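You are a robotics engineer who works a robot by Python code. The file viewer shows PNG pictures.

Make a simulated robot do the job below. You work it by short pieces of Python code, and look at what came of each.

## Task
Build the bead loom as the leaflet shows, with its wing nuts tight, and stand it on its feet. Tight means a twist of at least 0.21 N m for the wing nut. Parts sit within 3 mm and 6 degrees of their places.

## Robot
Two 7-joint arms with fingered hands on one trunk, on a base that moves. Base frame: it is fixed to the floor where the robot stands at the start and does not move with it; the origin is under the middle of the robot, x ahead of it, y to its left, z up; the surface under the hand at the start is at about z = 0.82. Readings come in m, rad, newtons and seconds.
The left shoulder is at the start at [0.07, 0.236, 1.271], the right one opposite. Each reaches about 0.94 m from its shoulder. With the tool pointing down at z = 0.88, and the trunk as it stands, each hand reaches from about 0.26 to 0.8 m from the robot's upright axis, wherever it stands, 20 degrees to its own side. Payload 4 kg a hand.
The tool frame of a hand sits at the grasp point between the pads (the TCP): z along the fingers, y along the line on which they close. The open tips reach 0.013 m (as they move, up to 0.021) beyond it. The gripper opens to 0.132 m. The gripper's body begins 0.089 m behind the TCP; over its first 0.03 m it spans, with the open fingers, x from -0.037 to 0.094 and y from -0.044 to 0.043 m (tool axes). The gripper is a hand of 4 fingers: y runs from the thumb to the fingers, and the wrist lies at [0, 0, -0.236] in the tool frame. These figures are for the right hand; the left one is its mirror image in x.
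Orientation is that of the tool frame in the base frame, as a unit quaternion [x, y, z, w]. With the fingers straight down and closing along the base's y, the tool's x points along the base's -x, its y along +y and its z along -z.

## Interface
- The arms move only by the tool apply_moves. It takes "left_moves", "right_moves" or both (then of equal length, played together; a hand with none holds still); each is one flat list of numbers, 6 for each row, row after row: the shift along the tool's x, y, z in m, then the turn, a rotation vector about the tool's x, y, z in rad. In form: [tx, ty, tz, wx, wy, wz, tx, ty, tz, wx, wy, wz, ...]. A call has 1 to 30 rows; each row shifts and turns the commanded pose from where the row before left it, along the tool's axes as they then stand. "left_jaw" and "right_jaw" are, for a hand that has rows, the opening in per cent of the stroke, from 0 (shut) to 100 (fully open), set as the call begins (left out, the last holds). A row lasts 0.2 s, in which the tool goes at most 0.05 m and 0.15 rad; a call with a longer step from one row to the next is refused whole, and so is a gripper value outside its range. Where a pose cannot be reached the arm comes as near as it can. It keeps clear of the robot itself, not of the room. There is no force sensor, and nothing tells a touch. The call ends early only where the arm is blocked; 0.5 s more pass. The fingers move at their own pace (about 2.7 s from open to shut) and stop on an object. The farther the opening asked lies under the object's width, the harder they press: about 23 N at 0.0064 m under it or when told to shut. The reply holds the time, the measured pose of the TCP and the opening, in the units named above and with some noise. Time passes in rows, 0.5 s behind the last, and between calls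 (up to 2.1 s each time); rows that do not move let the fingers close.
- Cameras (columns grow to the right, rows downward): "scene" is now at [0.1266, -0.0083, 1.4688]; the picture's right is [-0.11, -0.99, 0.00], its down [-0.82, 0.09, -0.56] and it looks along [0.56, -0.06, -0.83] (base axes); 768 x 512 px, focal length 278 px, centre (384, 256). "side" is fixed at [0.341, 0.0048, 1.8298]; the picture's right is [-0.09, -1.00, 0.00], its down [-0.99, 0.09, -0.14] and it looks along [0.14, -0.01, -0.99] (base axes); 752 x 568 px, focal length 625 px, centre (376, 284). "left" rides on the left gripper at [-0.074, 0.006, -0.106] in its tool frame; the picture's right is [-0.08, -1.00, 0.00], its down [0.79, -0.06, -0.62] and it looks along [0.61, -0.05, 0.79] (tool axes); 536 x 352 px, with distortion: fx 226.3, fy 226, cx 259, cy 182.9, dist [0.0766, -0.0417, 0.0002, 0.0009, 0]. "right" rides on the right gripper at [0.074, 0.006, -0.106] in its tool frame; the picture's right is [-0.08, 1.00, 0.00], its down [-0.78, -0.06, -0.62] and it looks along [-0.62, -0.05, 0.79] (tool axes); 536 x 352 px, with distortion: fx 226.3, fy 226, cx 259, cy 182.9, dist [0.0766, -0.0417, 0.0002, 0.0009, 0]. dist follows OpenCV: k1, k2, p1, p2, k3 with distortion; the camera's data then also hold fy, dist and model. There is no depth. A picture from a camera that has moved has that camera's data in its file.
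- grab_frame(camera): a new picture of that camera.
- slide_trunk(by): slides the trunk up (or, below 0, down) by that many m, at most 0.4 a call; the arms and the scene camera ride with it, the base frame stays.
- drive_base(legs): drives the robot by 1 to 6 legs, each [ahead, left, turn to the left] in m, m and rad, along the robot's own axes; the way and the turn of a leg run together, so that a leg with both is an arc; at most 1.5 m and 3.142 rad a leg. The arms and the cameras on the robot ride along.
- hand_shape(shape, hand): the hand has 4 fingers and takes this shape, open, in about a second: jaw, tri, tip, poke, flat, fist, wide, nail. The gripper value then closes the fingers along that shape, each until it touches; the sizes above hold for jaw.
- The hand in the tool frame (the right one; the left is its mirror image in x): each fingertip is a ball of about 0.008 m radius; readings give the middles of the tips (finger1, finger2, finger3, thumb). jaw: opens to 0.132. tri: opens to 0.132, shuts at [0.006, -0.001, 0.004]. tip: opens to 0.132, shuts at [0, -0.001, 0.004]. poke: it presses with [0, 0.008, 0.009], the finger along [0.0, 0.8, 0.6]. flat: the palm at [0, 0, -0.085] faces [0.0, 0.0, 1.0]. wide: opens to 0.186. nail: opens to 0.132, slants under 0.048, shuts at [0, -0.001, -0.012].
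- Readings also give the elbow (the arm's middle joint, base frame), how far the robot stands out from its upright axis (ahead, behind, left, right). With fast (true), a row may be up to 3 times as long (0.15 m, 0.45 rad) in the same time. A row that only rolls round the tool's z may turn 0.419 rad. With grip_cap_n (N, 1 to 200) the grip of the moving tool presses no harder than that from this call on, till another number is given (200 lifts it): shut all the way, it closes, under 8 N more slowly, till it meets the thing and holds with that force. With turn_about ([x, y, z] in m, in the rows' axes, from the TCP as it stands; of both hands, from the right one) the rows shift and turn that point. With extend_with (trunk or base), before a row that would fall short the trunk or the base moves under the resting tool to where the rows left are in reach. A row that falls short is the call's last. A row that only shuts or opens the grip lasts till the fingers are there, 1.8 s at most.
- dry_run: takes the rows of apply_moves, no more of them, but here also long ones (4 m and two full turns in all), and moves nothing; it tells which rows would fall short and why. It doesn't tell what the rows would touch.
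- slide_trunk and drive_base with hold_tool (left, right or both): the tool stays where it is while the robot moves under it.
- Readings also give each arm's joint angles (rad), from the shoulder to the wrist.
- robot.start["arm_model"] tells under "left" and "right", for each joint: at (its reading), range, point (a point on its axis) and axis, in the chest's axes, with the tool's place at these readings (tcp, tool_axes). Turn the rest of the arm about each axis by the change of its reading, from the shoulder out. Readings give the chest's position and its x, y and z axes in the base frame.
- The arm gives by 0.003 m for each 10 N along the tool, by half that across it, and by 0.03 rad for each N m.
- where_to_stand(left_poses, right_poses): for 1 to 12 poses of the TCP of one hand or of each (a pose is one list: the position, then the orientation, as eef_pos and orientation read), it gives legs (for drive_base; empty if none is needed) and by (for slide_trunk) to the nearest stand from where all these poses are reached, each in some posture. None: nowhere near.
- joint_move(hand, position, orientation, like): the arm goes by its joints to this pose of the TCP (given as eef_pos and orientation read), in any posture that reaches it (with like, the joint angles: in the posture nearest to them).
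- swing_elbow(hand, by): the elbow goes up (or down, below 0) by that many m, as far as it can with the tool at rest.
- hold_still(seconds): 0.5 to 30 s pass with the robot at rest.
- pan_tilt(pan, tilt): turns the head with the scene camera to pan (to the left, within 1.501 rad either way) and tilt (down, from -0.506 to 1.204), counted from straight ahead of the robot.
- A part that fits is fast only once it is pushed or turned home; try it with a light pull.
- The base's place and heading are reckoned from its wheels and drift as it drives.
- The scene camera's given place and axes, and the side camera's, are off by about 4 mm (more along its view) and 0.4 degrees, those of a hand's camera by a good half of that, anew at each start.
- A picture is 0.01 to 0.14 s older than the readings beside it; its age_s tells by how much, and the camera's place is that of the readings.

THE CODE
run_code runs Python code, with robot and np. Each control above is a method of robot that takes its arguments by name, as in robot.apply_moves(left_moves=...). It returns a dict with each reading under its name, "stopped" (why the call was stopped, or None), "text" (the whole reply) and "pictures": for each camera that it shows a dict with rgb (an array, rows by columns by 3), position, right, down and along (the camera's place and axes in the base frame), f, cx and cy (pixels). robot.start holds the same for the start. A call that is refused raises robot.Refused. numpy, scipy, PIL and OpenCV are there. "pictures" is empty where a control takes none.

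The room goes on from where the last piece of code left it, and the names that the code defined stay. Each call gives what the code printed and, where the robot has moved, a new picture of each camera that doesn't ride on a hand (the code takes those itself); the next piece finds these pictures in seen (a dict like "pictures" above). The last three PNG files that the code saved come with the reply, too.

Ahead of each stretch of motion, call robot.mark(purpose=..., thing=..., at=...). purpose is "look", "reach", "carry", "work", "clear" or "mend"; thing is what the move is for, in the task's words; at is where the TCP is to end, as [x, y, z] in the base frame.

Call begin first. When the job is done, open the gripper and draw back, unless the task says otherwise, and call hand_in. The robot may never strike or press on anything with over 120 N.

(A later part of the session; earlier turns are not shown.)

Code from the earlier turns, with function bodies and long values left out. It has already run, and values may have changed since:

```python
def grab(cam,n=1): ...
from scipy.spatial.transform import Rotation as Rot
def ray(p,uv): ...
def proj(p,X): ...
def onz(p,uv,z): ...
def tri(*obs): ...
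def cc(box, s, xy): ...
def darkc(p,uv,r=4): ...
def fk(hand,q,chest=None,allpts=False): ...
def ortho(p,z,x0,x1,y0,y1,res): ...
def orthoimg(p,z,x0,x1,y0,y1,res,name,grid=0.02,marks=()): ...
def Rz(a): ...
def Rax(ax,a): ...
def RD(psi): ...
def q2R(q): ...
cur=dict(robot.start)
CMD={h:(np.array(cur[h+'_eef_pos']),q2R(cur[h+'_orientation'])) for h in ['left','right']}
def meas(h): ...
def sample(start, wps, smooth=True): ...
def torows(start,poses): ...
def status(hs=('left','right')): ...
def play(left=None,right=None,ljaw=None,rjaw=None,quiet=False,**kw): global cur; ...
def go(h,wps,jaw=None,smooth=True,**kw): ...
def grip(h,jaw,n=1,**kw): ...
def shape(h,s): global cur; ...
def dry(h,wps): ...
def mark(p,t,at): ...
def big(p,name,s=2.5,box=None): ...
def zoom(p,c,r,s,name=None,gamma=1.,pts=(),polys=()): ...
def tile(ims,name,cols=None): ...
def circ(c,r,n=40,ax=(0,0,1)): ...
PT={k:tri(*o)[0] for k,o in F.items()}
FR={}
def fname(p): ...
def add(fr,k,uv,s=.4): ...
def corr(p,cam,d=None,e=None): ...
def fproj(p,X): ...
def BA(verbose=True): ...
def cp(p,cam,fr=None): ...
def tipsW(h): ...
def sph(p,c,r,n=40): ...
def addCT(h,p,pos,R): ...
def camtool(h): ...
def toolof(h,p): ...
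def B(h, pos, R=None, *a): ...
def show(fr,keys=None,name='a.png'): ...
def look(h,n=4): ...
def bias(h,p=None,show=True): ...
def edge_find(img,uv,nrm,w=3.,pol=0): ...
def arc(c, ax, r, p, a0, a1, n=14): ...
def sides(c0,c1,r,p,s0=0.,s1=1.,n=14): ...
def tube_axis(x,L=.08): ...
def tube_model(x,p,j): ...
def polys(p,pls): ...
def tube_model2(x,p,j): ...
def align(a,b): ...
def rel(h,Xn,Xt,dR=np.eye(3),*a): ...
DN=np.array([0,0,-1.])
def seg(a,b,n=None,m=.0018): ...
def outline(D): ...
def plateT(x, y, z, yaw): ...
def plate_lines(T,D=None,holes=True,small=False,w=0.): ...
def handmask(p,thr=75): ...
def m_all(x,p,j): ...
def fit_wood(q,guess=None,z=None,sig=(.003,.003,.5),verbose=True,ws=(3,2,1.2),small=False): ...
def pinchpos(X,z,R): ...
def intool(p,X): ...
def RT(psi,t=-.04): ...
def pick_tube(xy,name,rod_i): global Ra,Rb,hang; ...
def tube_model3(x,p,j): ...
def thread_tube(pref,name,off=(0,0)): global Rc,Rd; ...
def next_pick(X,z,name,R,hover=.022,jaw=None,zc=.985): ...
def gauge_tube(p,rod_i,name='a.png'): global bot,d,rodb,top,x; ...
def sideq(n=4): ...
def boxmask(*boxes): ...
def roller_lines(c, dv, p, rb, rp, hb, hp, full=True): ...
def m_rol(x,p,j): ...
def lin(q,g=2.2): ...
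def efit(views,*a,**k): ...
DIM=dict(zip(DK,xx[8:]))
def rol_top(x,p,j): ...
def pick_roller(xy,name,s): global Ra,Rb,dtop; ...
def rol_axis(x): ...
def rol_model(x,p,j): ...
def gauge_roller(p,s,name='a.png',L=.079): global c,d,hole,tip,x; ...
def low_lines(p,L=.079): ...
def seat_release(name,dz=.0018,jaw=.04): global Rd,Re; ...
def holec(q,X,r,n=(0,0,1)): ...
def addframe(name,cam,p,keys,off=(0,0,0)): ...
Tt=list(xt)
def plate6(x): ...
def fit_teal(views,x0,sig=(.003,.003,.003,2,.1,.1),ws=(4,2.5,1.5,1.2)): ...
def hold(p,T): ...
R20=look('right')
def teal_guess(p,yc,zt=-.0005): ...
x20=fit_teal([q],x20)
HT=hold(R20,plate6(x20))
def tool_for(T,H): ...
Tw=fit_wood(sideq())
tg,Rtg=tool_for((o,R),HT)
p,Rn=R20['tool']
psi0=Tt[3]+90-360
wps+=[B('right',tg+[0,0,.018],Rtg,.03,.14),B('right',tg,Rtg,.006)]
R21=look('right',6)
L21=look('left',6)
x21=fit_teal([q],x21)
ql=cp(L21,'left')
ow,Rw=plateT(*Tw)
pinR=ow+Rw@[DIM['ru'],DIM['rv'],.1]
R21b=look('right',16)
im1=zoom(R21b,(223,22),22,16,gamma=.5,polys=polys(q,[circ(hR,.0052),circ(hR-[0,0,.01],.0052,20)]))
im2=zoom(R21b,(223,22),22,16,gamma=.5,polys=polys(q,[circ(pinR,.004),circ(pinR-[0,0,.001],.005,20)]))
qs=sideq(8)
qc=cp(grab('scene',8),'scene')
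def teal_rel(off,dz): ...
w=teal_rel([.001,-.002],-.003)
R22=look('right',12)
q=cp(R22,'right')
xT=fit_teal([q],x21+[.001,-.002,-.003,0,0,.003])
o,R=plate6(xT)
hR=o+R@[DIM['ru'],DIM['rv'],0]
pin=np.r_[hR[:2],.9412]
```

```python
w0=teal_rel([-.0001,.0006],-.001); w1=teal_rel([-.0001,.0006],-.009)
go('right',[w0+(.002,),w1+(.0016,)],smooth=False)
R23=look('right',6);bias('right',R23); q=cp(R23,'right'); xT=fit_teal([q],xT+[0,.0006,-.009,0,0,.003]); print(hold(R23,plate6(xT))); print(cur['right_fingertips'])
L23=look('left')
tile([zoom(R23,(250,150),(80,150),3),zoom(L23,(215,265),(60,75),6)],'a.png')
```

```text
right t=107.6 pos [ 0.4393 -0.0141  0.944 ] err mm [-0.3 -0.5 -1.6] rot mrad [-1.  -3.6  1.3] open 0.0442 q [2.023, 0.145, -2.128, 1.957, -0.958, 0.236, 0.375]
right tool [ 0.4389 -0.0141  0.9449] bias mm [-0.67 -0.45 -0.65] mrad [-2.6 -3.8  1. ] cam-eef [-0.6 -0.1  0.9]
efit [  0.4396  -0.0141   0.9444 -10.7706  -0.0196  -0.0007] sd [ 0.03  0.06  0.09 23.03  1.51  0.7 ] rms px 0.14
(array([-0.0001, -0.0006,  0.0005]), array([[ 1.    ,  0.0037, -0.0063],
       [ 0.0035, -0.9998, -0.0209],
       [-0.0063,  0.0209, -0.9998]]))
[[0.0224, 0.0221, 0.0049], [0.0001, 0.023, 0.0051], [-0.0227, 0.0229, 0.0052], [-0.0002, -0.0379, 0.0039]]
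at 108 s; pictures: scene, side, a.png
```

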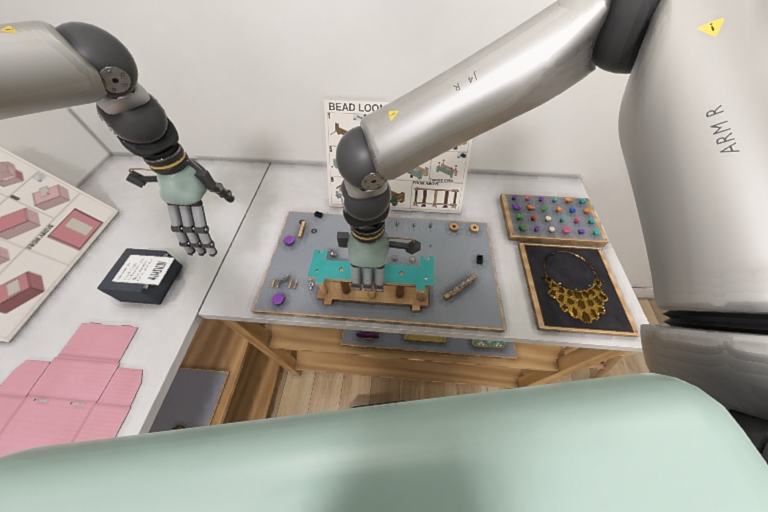

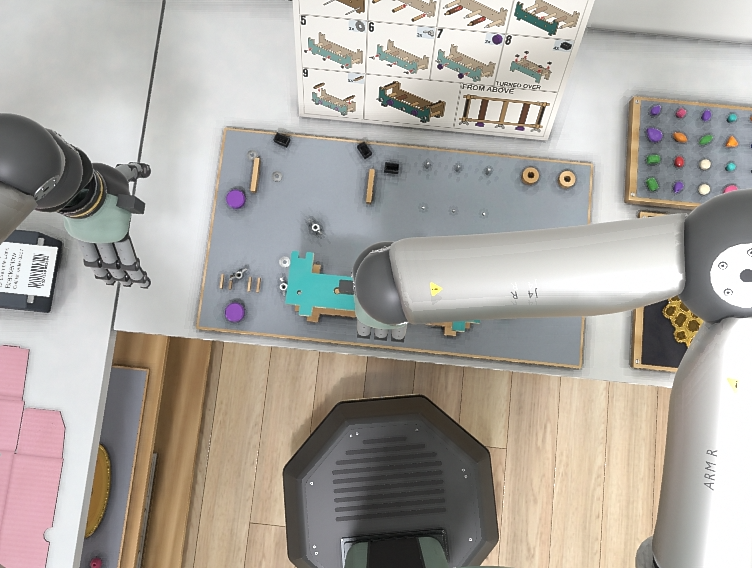

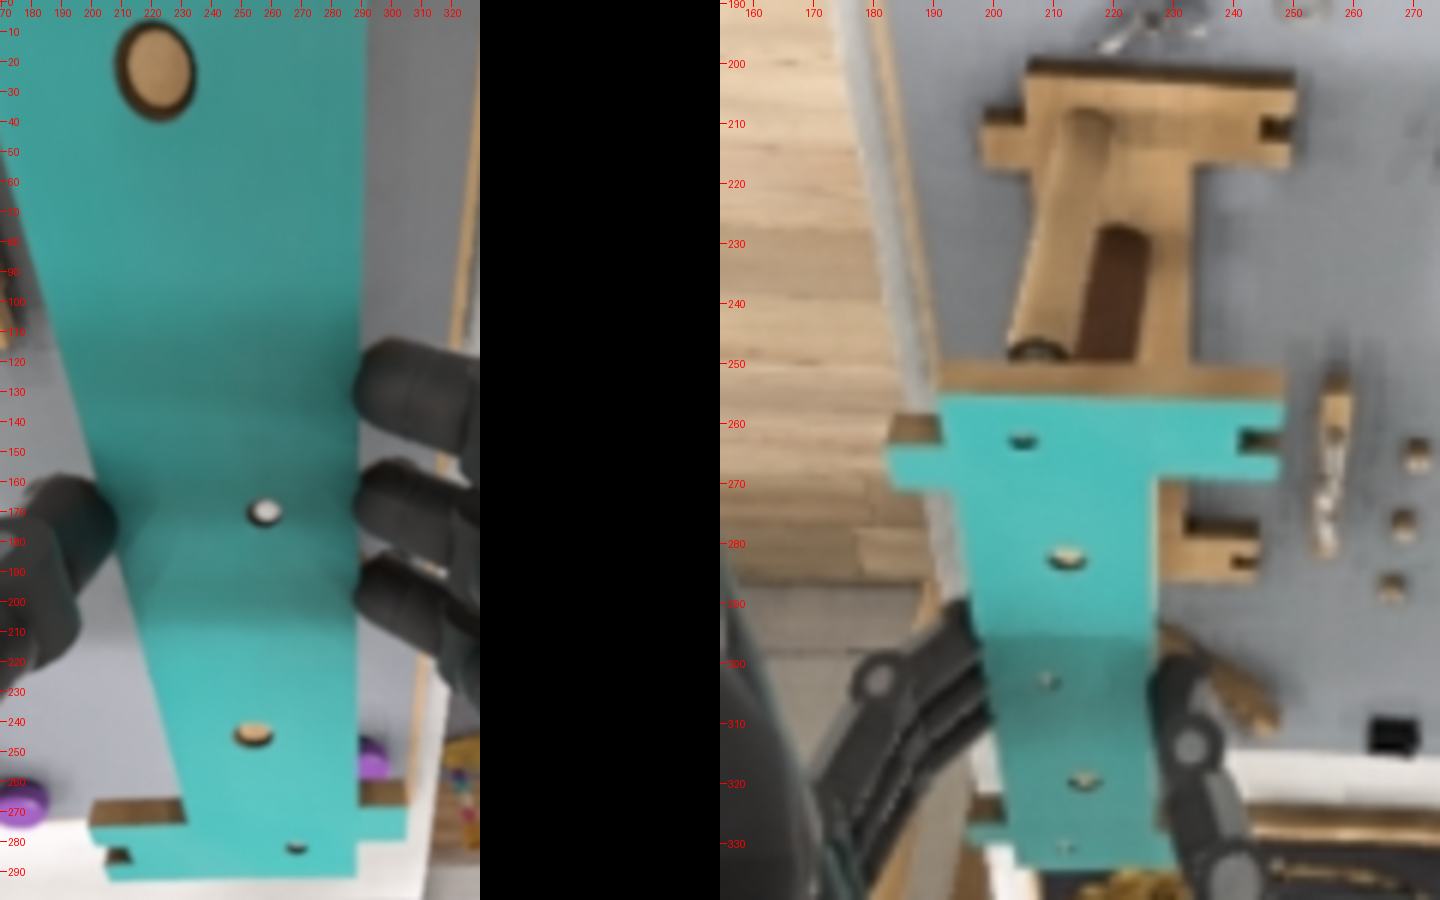

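```python
p,Rc_=CMD['right']; go('right',[(p-[0,0,.0145],None,.0025)],smooth=False)
R24=look('right',6);bias('right',R24); q=cp(R24,'right'); xT=fit_teal([q],xT+[0,0,-.0135,0,0,0]); print(hold(R24,plate6(xT))); print(cur['right_fingertips'])
L24=look('left')
tile([zoom(R24,(250,150),(80,150),3),zoom(L24,(215,265),(60,75),6)],'a.png')
```

```text
right t=109.1 pos [ 0.4382 -0.0133  0.9302] err mm [-1.4  0.3 -0.9] rot mrad [-2.5 -4.9  4.1] open 0.0442 q [2.002, 0.129, -2.154, 1.946, -0.934, 0.211, 0.375]
right tool [ 0.4385 -0.0131  0.9308] bias mm [-1.12  0.47 -0.26] mrad [-2.3 -5.   2. ] cam-eef [0.4 1.2 1.1]
efit [  0.4392  -0.0131   0.9303 -10.6374  -0.0172  -0.0045] sd [ 0.04  0.06  0.12 24.25  1.56  0.96] rms px 0.25
(array([-0.0001, -0.0007,  0.0005]), array([[ 0.9999,  0.0024, -0.0106],
       [ 0.0022, -0.9998, -0.0196],
       [-0.0107,  0.0196, -0.9998]]))
[[0.0224, 0.0221, 0.0049], [0.0001, 0.023, 0.0051], [-0.0227, 0.0229, 0.0052], [-0.0002, -0.0379, 0.0039]]
at 109 s; pictures: scene, side, a.png
```

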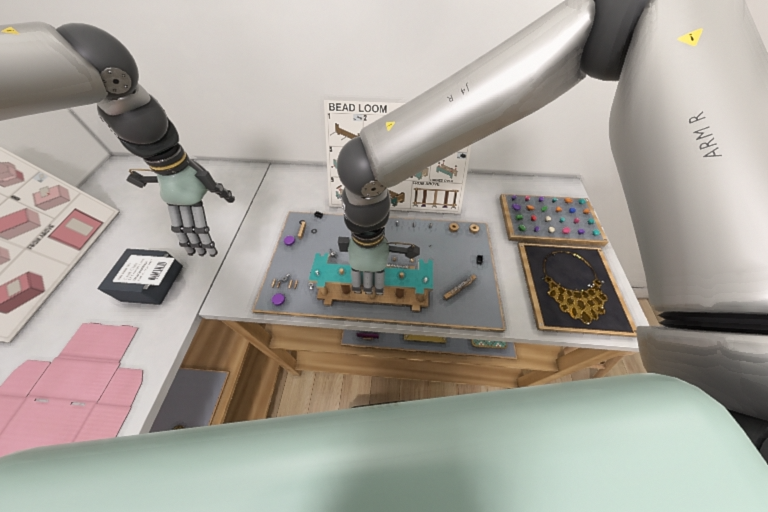

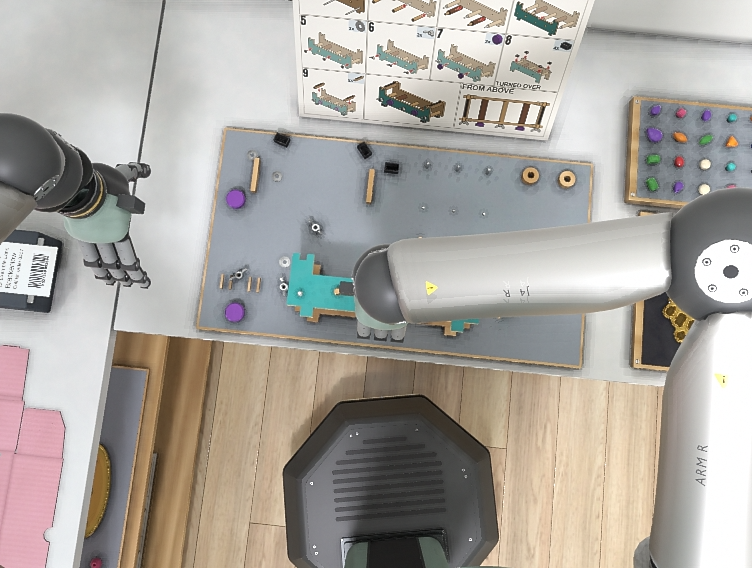

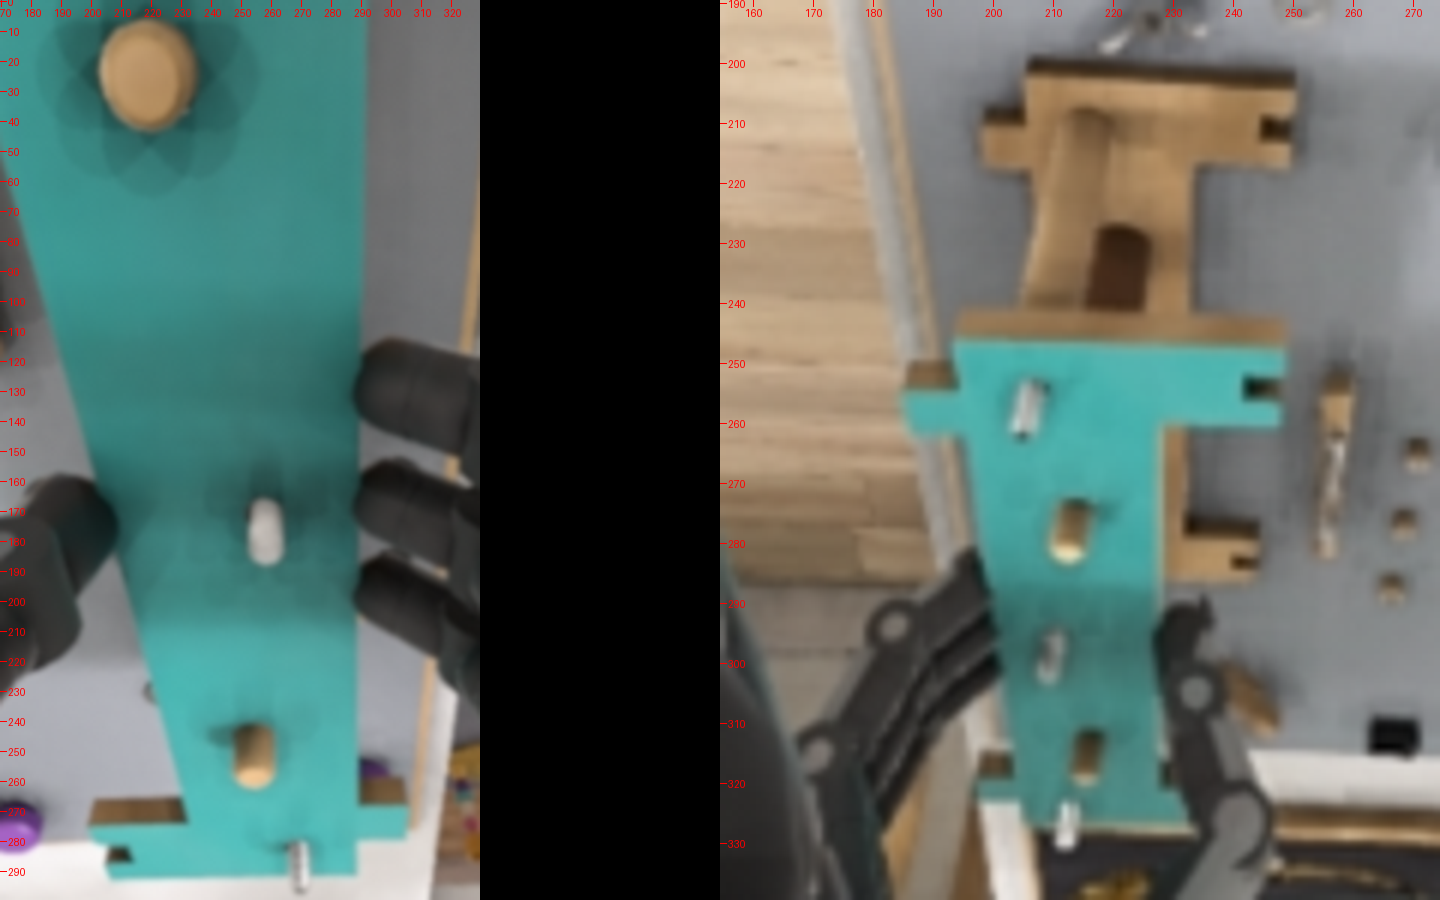

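```python
ow,Rw=plateT(*Tw); p,Rc_=CMD['right']
mark('carry','bead loom',p+Rw[:,0]*.026)
go('right',[(p-[0,0,.0008],None,.002),(p-[0,0,.0008]+Rw[:,0]*.026,None,.004)])
R25=look('right',6);bias('right',R25); q=cp(R25,'right'); xT=fit_teal([q],xT+np.r_[Rw[:,0]*.026,0,0,0]); print(hold(R25,plate6(xT)))
mark('clear','teal side',(.44,-.34,1.02))
grip('right',.07)
R26=look('right',6);bias('right',R26); q=cp(R26,'right'); xT=fit_teal([q],xT); xT=fit_teal([q],xT)
zoom(R26,(268,176),(168,176),3,'a.png',polys=polys(q,plate_lines(plate6(xT),small=True)))
```

```text
right t=111.2 pos [ 0.4324 -0.0363  0.9309] err mm [-2.4  2.9  0.6] rot mrad [ 0.3 -5.2  4.1] open 0.0444 q [2.012, 0.194, -2.173, 2.009, -0.932, 0.182, 0.356]
right tool [ 0.4335 -0.0376  0.9306] bias mm [-1.39  1.59  0.31] mrad [ 0.2 -6.   2.6] cam-eef [ 1.9 -0.5 -0. ]
efit [  0.4342  -0.0372   0.9308 -10.2632  -0.0087  -0.0061] sd [ 0.04  0.07  0.12 25.    1.57  0.98] rms px 0.26
(array([-0.0005, -0.0006, -0.0002]), array([[ 0.9999, -0.0036, -0.015 ],
       [-0.0037, -0.9999, -0.0116],
       [-0.0149,  0.0117, -0.9998]]))
right t=112.9 pos [ 0.432  -0.0406  0.9303] err mm [-2.8 -1.4  0. ] rot mrad [-2.5 -4.9  4.1] open 0.0713 q [2.011, 0.194, -2.175, 2.009, -0.932, 0.182, 0.356]
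right tool [ 0.4334 -0.0393  0.9302] bias mm [-1.48 -0.13 -0.03] mrad [-1.7 -5.5  2.5] cam-eef [2.5 2.4 0.1]
efit [  0.4352  -0.0367   0.9314 -10.2188  -0.0783  -0.007 ] sd [ 0.04  0.06  0.13 26.25  1.7   0.99] rms px 0.28
efit [  0.4352  -0.0367   0.9314 -10.2236  -0.0787  -0.0072] sd [ 0.04  0.07  0.13 26.47  1.69  0.99] rms px 0.28
at 113 s; pictures: scene, side, a.png
```

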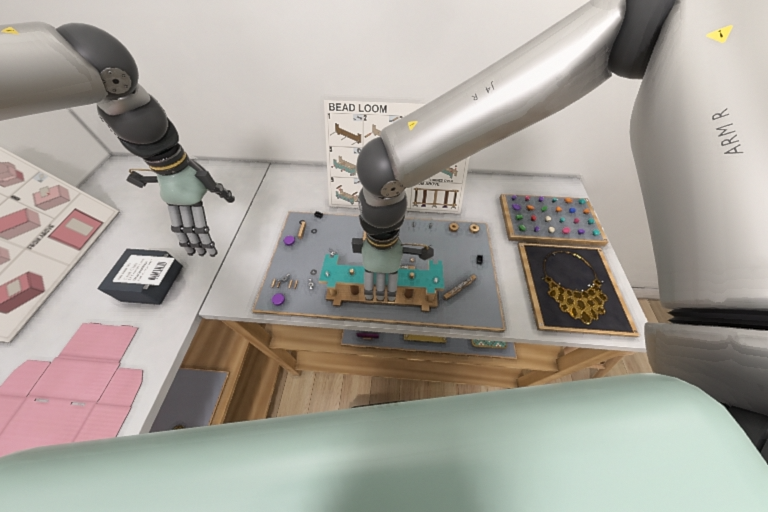

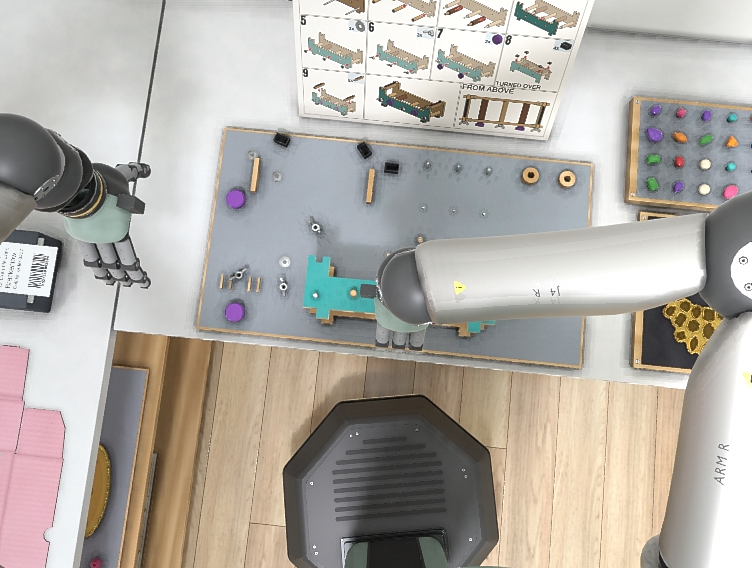

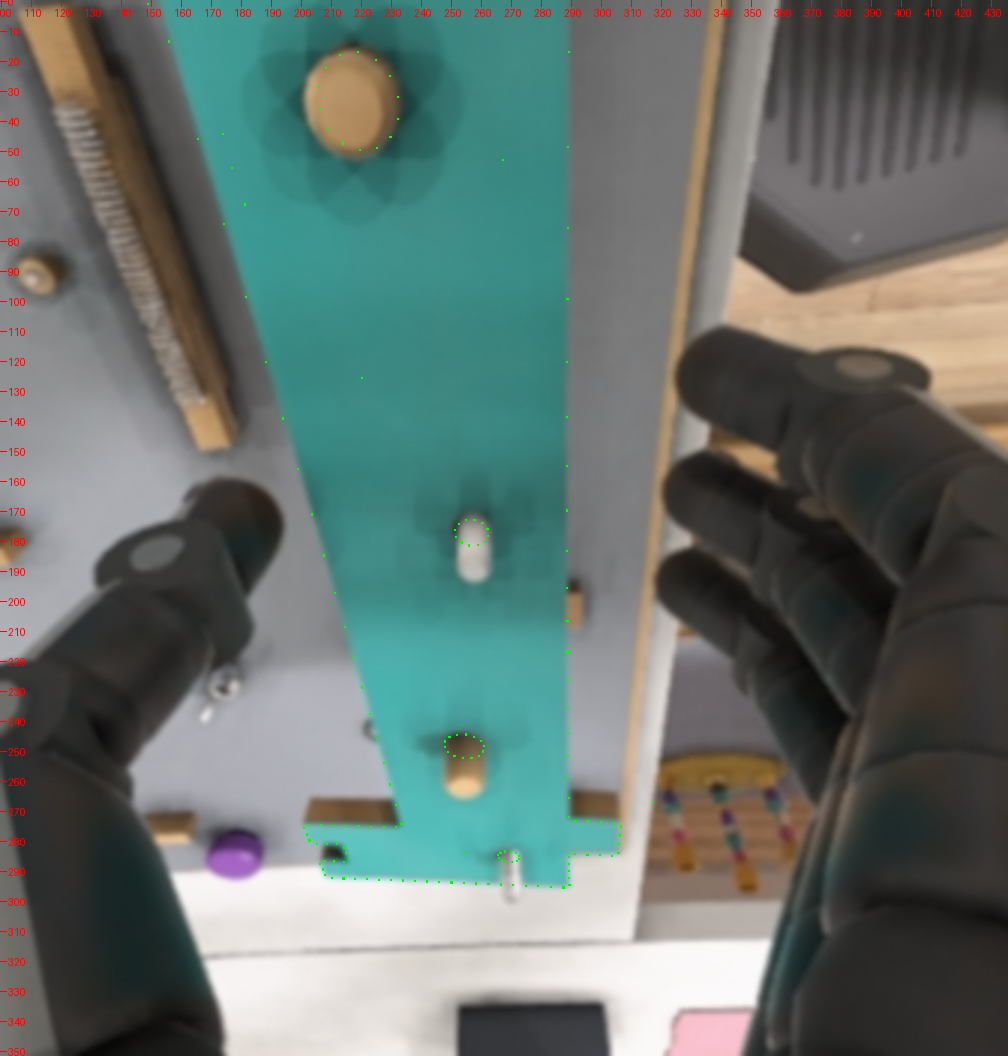

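```python
bias('left')
mark('reach','first washer',(*PT['wash1'][:2],.83))
shape('left','nail')
p=CMD['right'][0]
sr=sample(CMD['right'],[(p+[0,0,.05],None,.025),([p[0]-.01,p[1]-.08,1.005],None,.04),([.42,-.35,1.0],RD(85),.04)])
sl=sample(CMD['left'],[B('left',(.55,.24,1.0),RD(55),.03,.1),B('left',(PT['wash1'][0],PT['wash1'][1]+.012,.96),RD(0),.03,.12)])
play(left=sl,right=sr,ljaw=.029)
print(cur['left_fingertips'])
L30=look('left',6);bias('left',L30);R30=look('right',6);bias('right',R30)
big(L30,'l.png');big(R30,'r.png')
```

```text
left tool [0.5608 0.3106 1.0189] bias mm [ 0.79  0.62 -1.06] mrad [-6.1  2.  -5.5] cam-eef [-0.8  0.2 -0.1]
[[-0.0228, 0.1021, -0.0112], [0.0002, 0.0739, 0.005], [0.0231, 0.1025, -0.0112], [-0.0001, -0.0761, 0.003]] 0.1321 None
left t=117.7 pos [0.5288 0.1515 0.9614] err mm [0.8 0.2 0.3] rot mrad [2.9 3.  1.2] open 0.03 q [1.991, 0.463, -2.161, 1.794, -1.115, 0.278, -1.854]
right t=117.7 pos [ 0.4181 -0.3508  1.0003] err mm [-1.9 -0.8  0.3] rot mrad [ 2.8 -0.1  1. ] open 0.0697 q [2.367, 1.103, -2.398, 2.185, -1.306, 0.215, -0.517]
[[-0.0228, 0.101, -0.0104], [0.0004, 0.0229, -0.0107], [0.0226, 0.1008, -0.01], [-0.0004, -0.0243, -0.0125]]
left tool [0.5284 0.1521 0.9609] bias mm [ 0.42  0.75 -0.16] mrad [3.7 4.6 2.1] cam-eef [-1.2  1.3  0.2]
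right tool [ 0.4189 -0.3504  0.9999] bias mm [-1.13 -0.44 -0.14] mrad [1.6 0.3 2.4] cam-eef [ 1.8  0.2 -0.9]
at 118 s; pictures: scene, side, l.png, r.png
```

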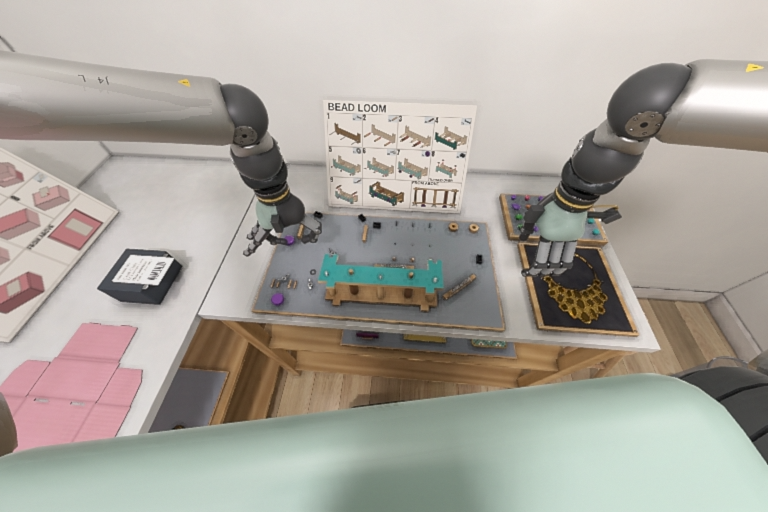

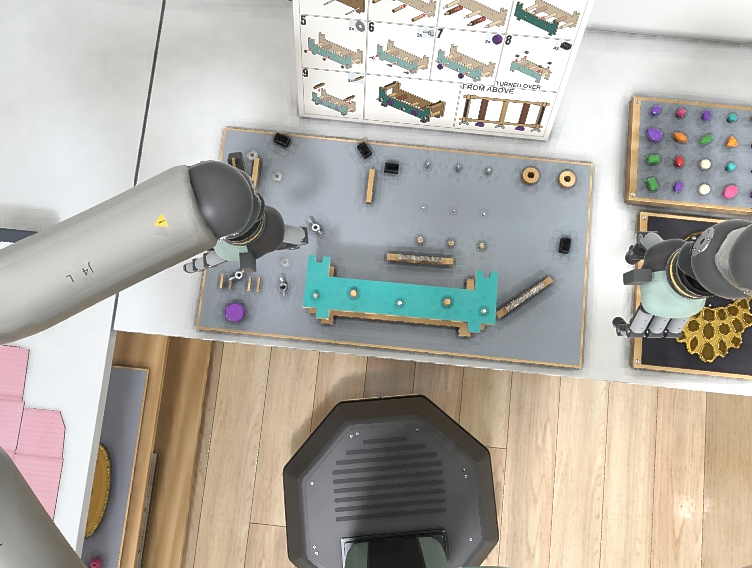

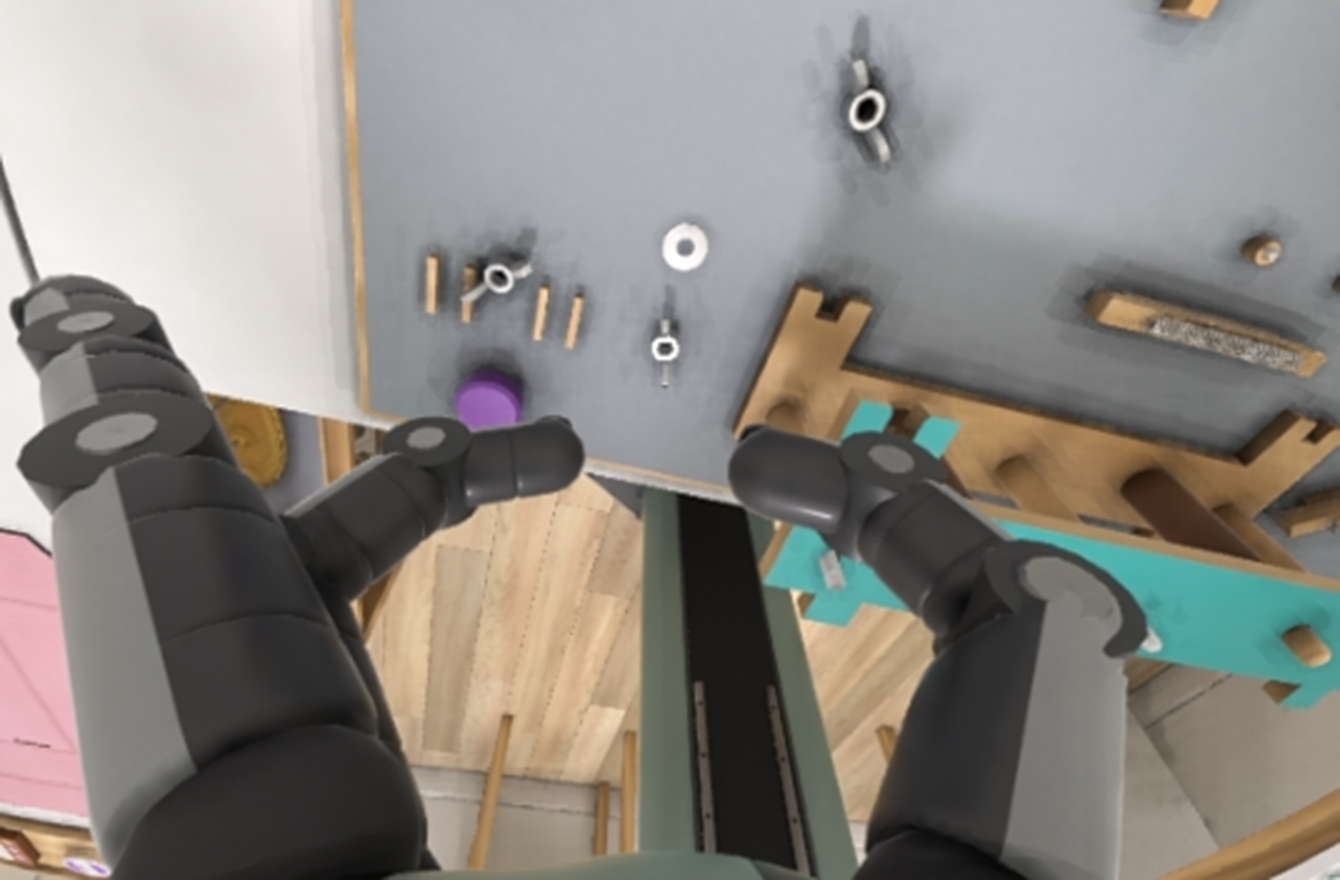

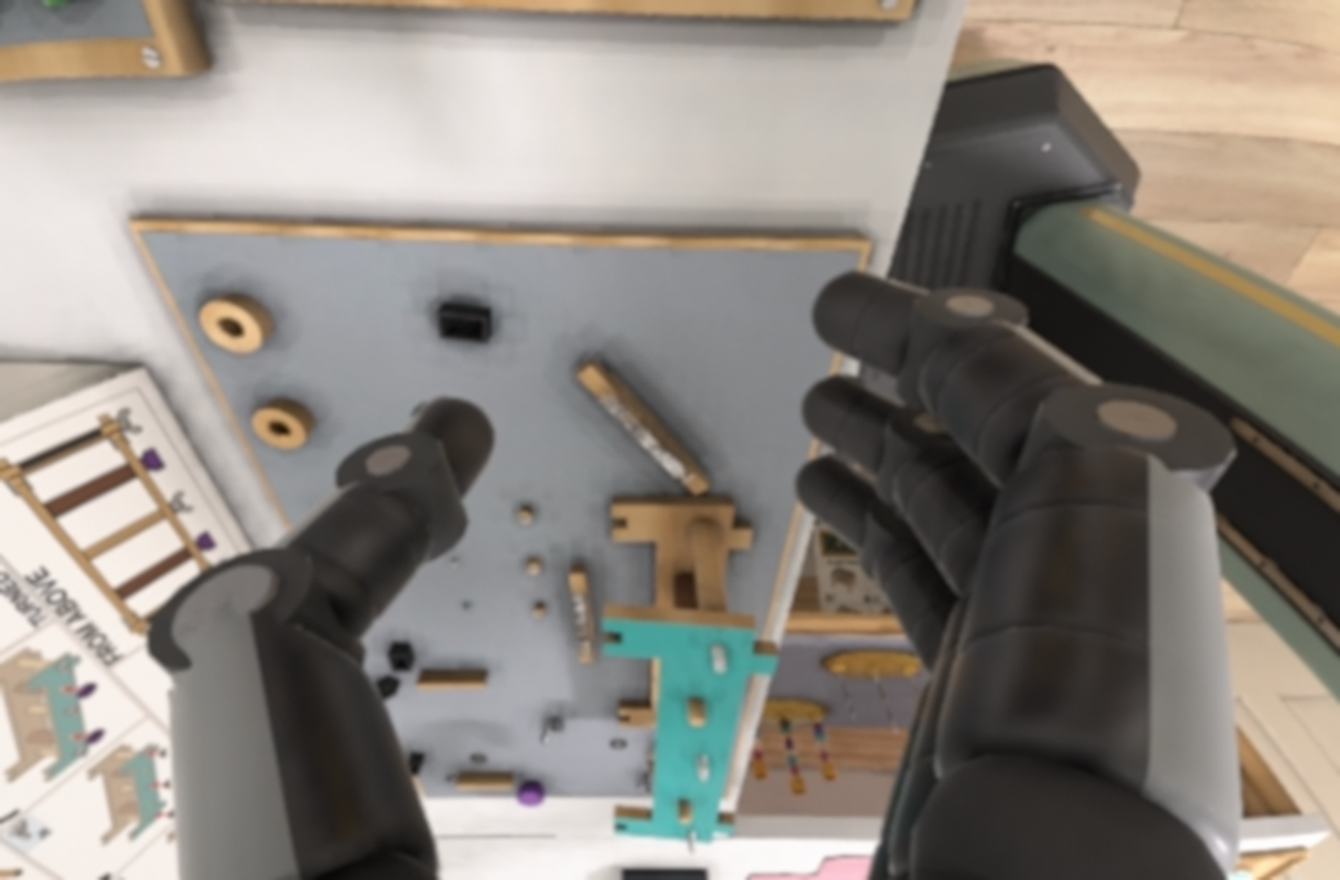

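```python
FR['L30']=('left',L30); FR['R30']=('right',R30)
q=cp(L30,'left'); t,R=L30['tool']
def onplane_tool(p,q,uv,x):
    t,R=p['tool']; o=R.T@(q['position']-t); v=R.T@ray(q,uv); return o+v*(x-o[0])/v[0]
for n,uv,xx in (('thumb DIP',(891,459),-.009),('thumb PIP',(1060,590),-.011),('thumb PIP outer',(1146,630),-.011),('f DIP',(425,438),-.008),('thumb tip',(728,465),0),('f tip',(585,455),0),('thumb nail',(745,430),0),('f nail',(565,420),0),('spare DIP',(85,321),-.031),('spare PIP',(118,432),-.033),('thumb DIP low',(880,432),-.009)):
    print(n,onplane_tool(L30,q,np.array(uv)/2.5-.3,xx))
zoom(L30,(262,185),(110,40),7,'a.png',gamma=.6,polys=[sph(q,t+R@L30['tips'][i],.008) for i in (1,3)])
orthoimg(q,.834,.42,.62,.04,.27,.0002,'b.png',grid=.01)
```

```text
thumb DIP [-0.009  -0.0467 -0.0175]
thumb PIP [-0.011  -0.0597 -0.0503]
thumb PIP outer [-0.011  -0.0681 -0.0567]
f DIP [-0.008   0.0435 -0.0186]
thumb tip [ 0.     -0.0167 -0.0111]
f tip [ 0.      0.014  -0.0106]
thumb nail [ 0.     -0.0223  0.0026]
f nail [0.     0.0197 0.002 ]
spare DIP [-0.031   0.0869 -0.0253]
spare PIP [-0.033   0.0615 -0.054 ]
thumb DIP low [-0.009  -0.0475 -0.0082]
at 118 s; pictures: a.png, b.png
```

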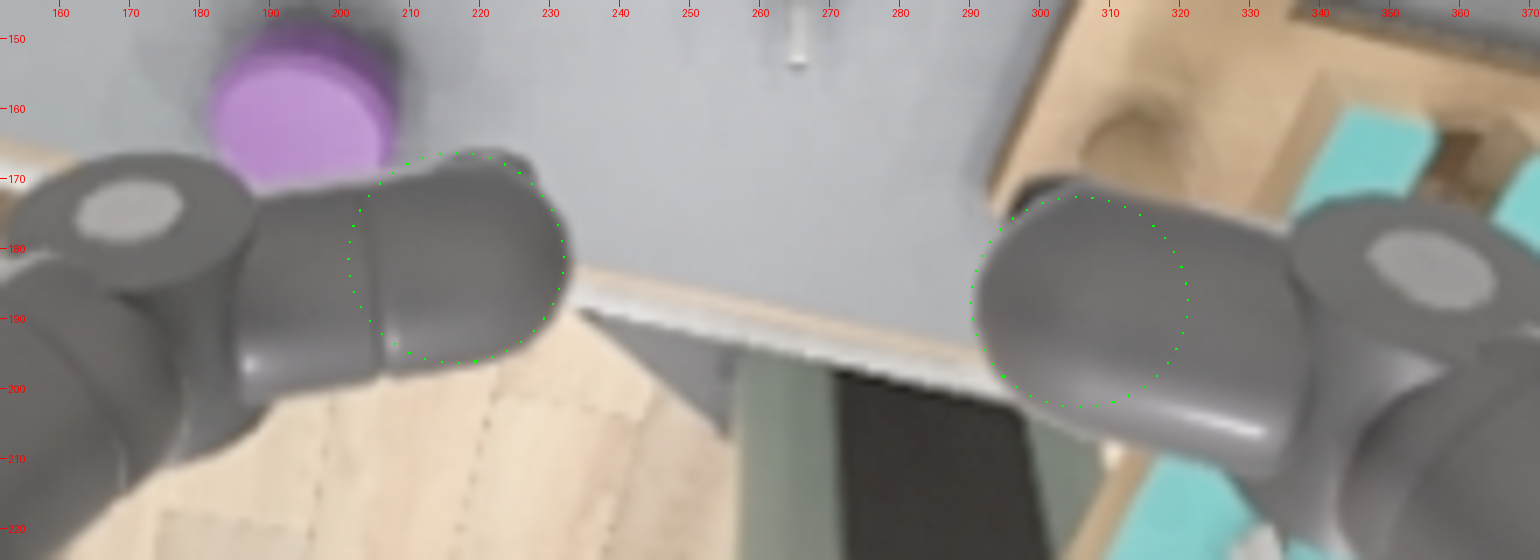

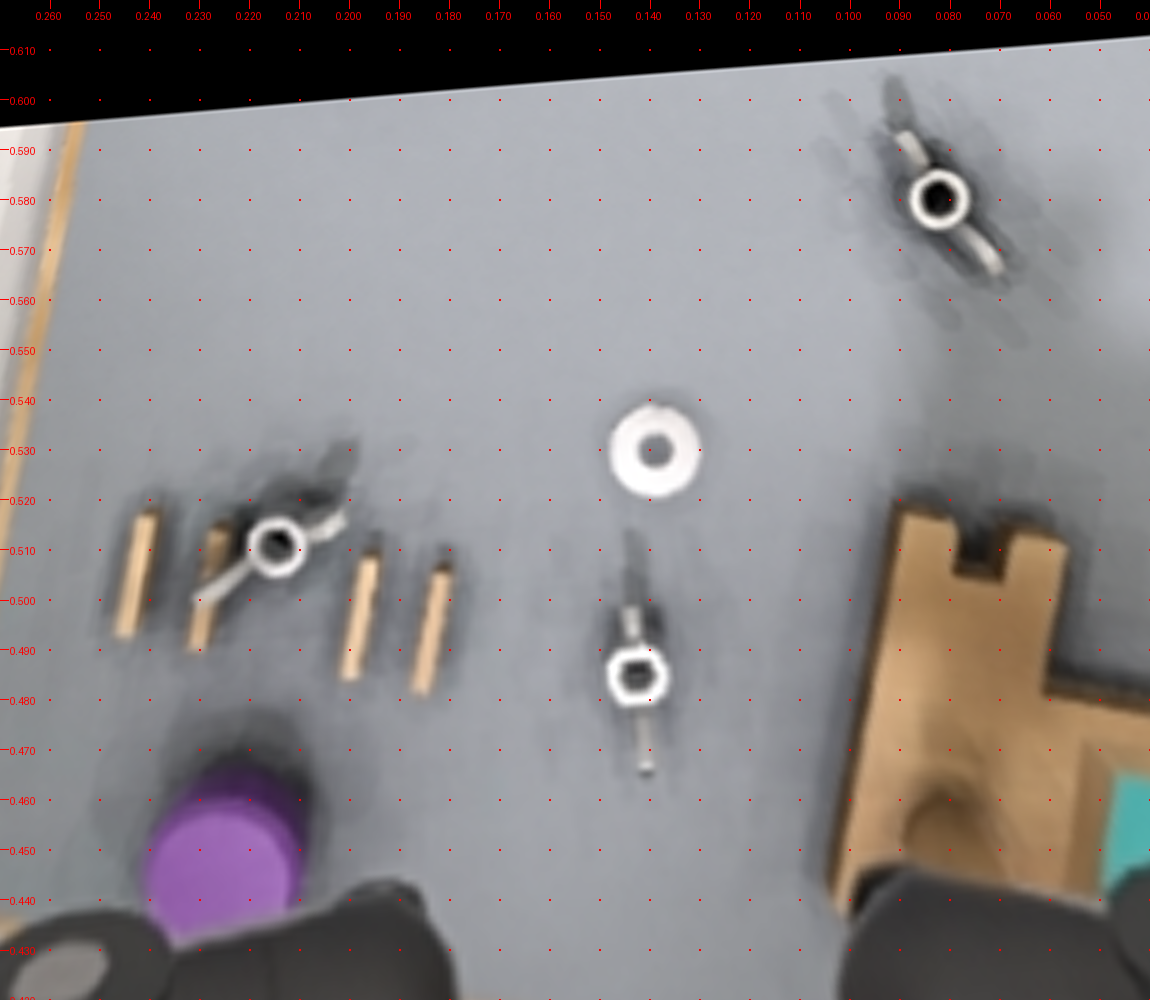

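```python
def ringfit(q,X,ro,ri,z=None,sig=.003,ws=(4,2,1.2),verbose=True,a=(0,350)):
    z=X[2] if z is None else z
    def m(x,p,j):
        c=np.array([x[0],x[1],z]); return [arc(c,DN,x[2],p,*a,24)]+([circ(c,x[3],16)] if ri else [])
    y=efit([q],m,[X[0],X[1],ro,ri],[sig,sig,.0005,.0005],ws=ws,verbose=verbose,minS=2); return np.array([y[0],y[1],z]),y[2:]
ZM=.831
W1,rr=ringfit(q,PT['wash1'],.009,.0032,ZM+.0015)
def RN(psi,tilt=.03): return RD(psi)@Rot.from_rotvec([-tilt,0,0]).as_matrix()
Rn=RN(14); PINL=np.array([0,-.0007,-.003])
tg=np.r_[W1[:2],ZM]-Rn@PINL; print(tg)
go('left',[B('left',tg+[.004,.006,.09],Rn,.02),B('left',tg+[0,0,.06],Rn,.015),B('left',tg+[0,0,.025],Rn,.012)])
L31=look('left',6);bias('left',L31); q=cp(L31,'left'); W1,rr=ringfit(q,W1,*rr); print(intool(L31,W1),cur['left_fingertips'])
zoom(L31,(268,176),(268,176),3,'a.png',polys=polys(q,[circ(W1,rr[0])]))
C=grab('scene',4); zoom(C,(305,270),(60,45),11,'b.png')
```

```text
efit [0.5294 0.1389 0.0089 0.0035] sd [0.08 0.08 0.07 0.09] rms px 0.09
[0.5292 0.1397 0.828 ]
left t=119.9 pos [0.5297 0.1398 0.8527] err mm [ 1.   0.9 -0.5] rot mrad [ 4.7 -3.  -2.9] open 0.03 q [1.765, 0.374, -2.208, 1.665, -1.019, 0.12, -1.632]
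left tool [0.529  0.1401 0.8525] bias mm [ 0.23  1.19 -0.67] mrad [ 1.5 -1.1 -2. ] cam-eef [-2.1  1.4  0.2]
efit [0.528  0.1385 0.0091 0.0035] sd [0.06 0.06 0.05 0.07] rms px 0.12
[ 0.0014 -0.0019  0.02  ] [[-0.0228, 0.101, -0.0104], [0.0004, 0.0229, -0.0107], [0.0226, 0.1008, -0.01], [-0.0004, -0.0243, -0.0125]]
at 120 s; pictures: scene, side, a.png, b.png
```

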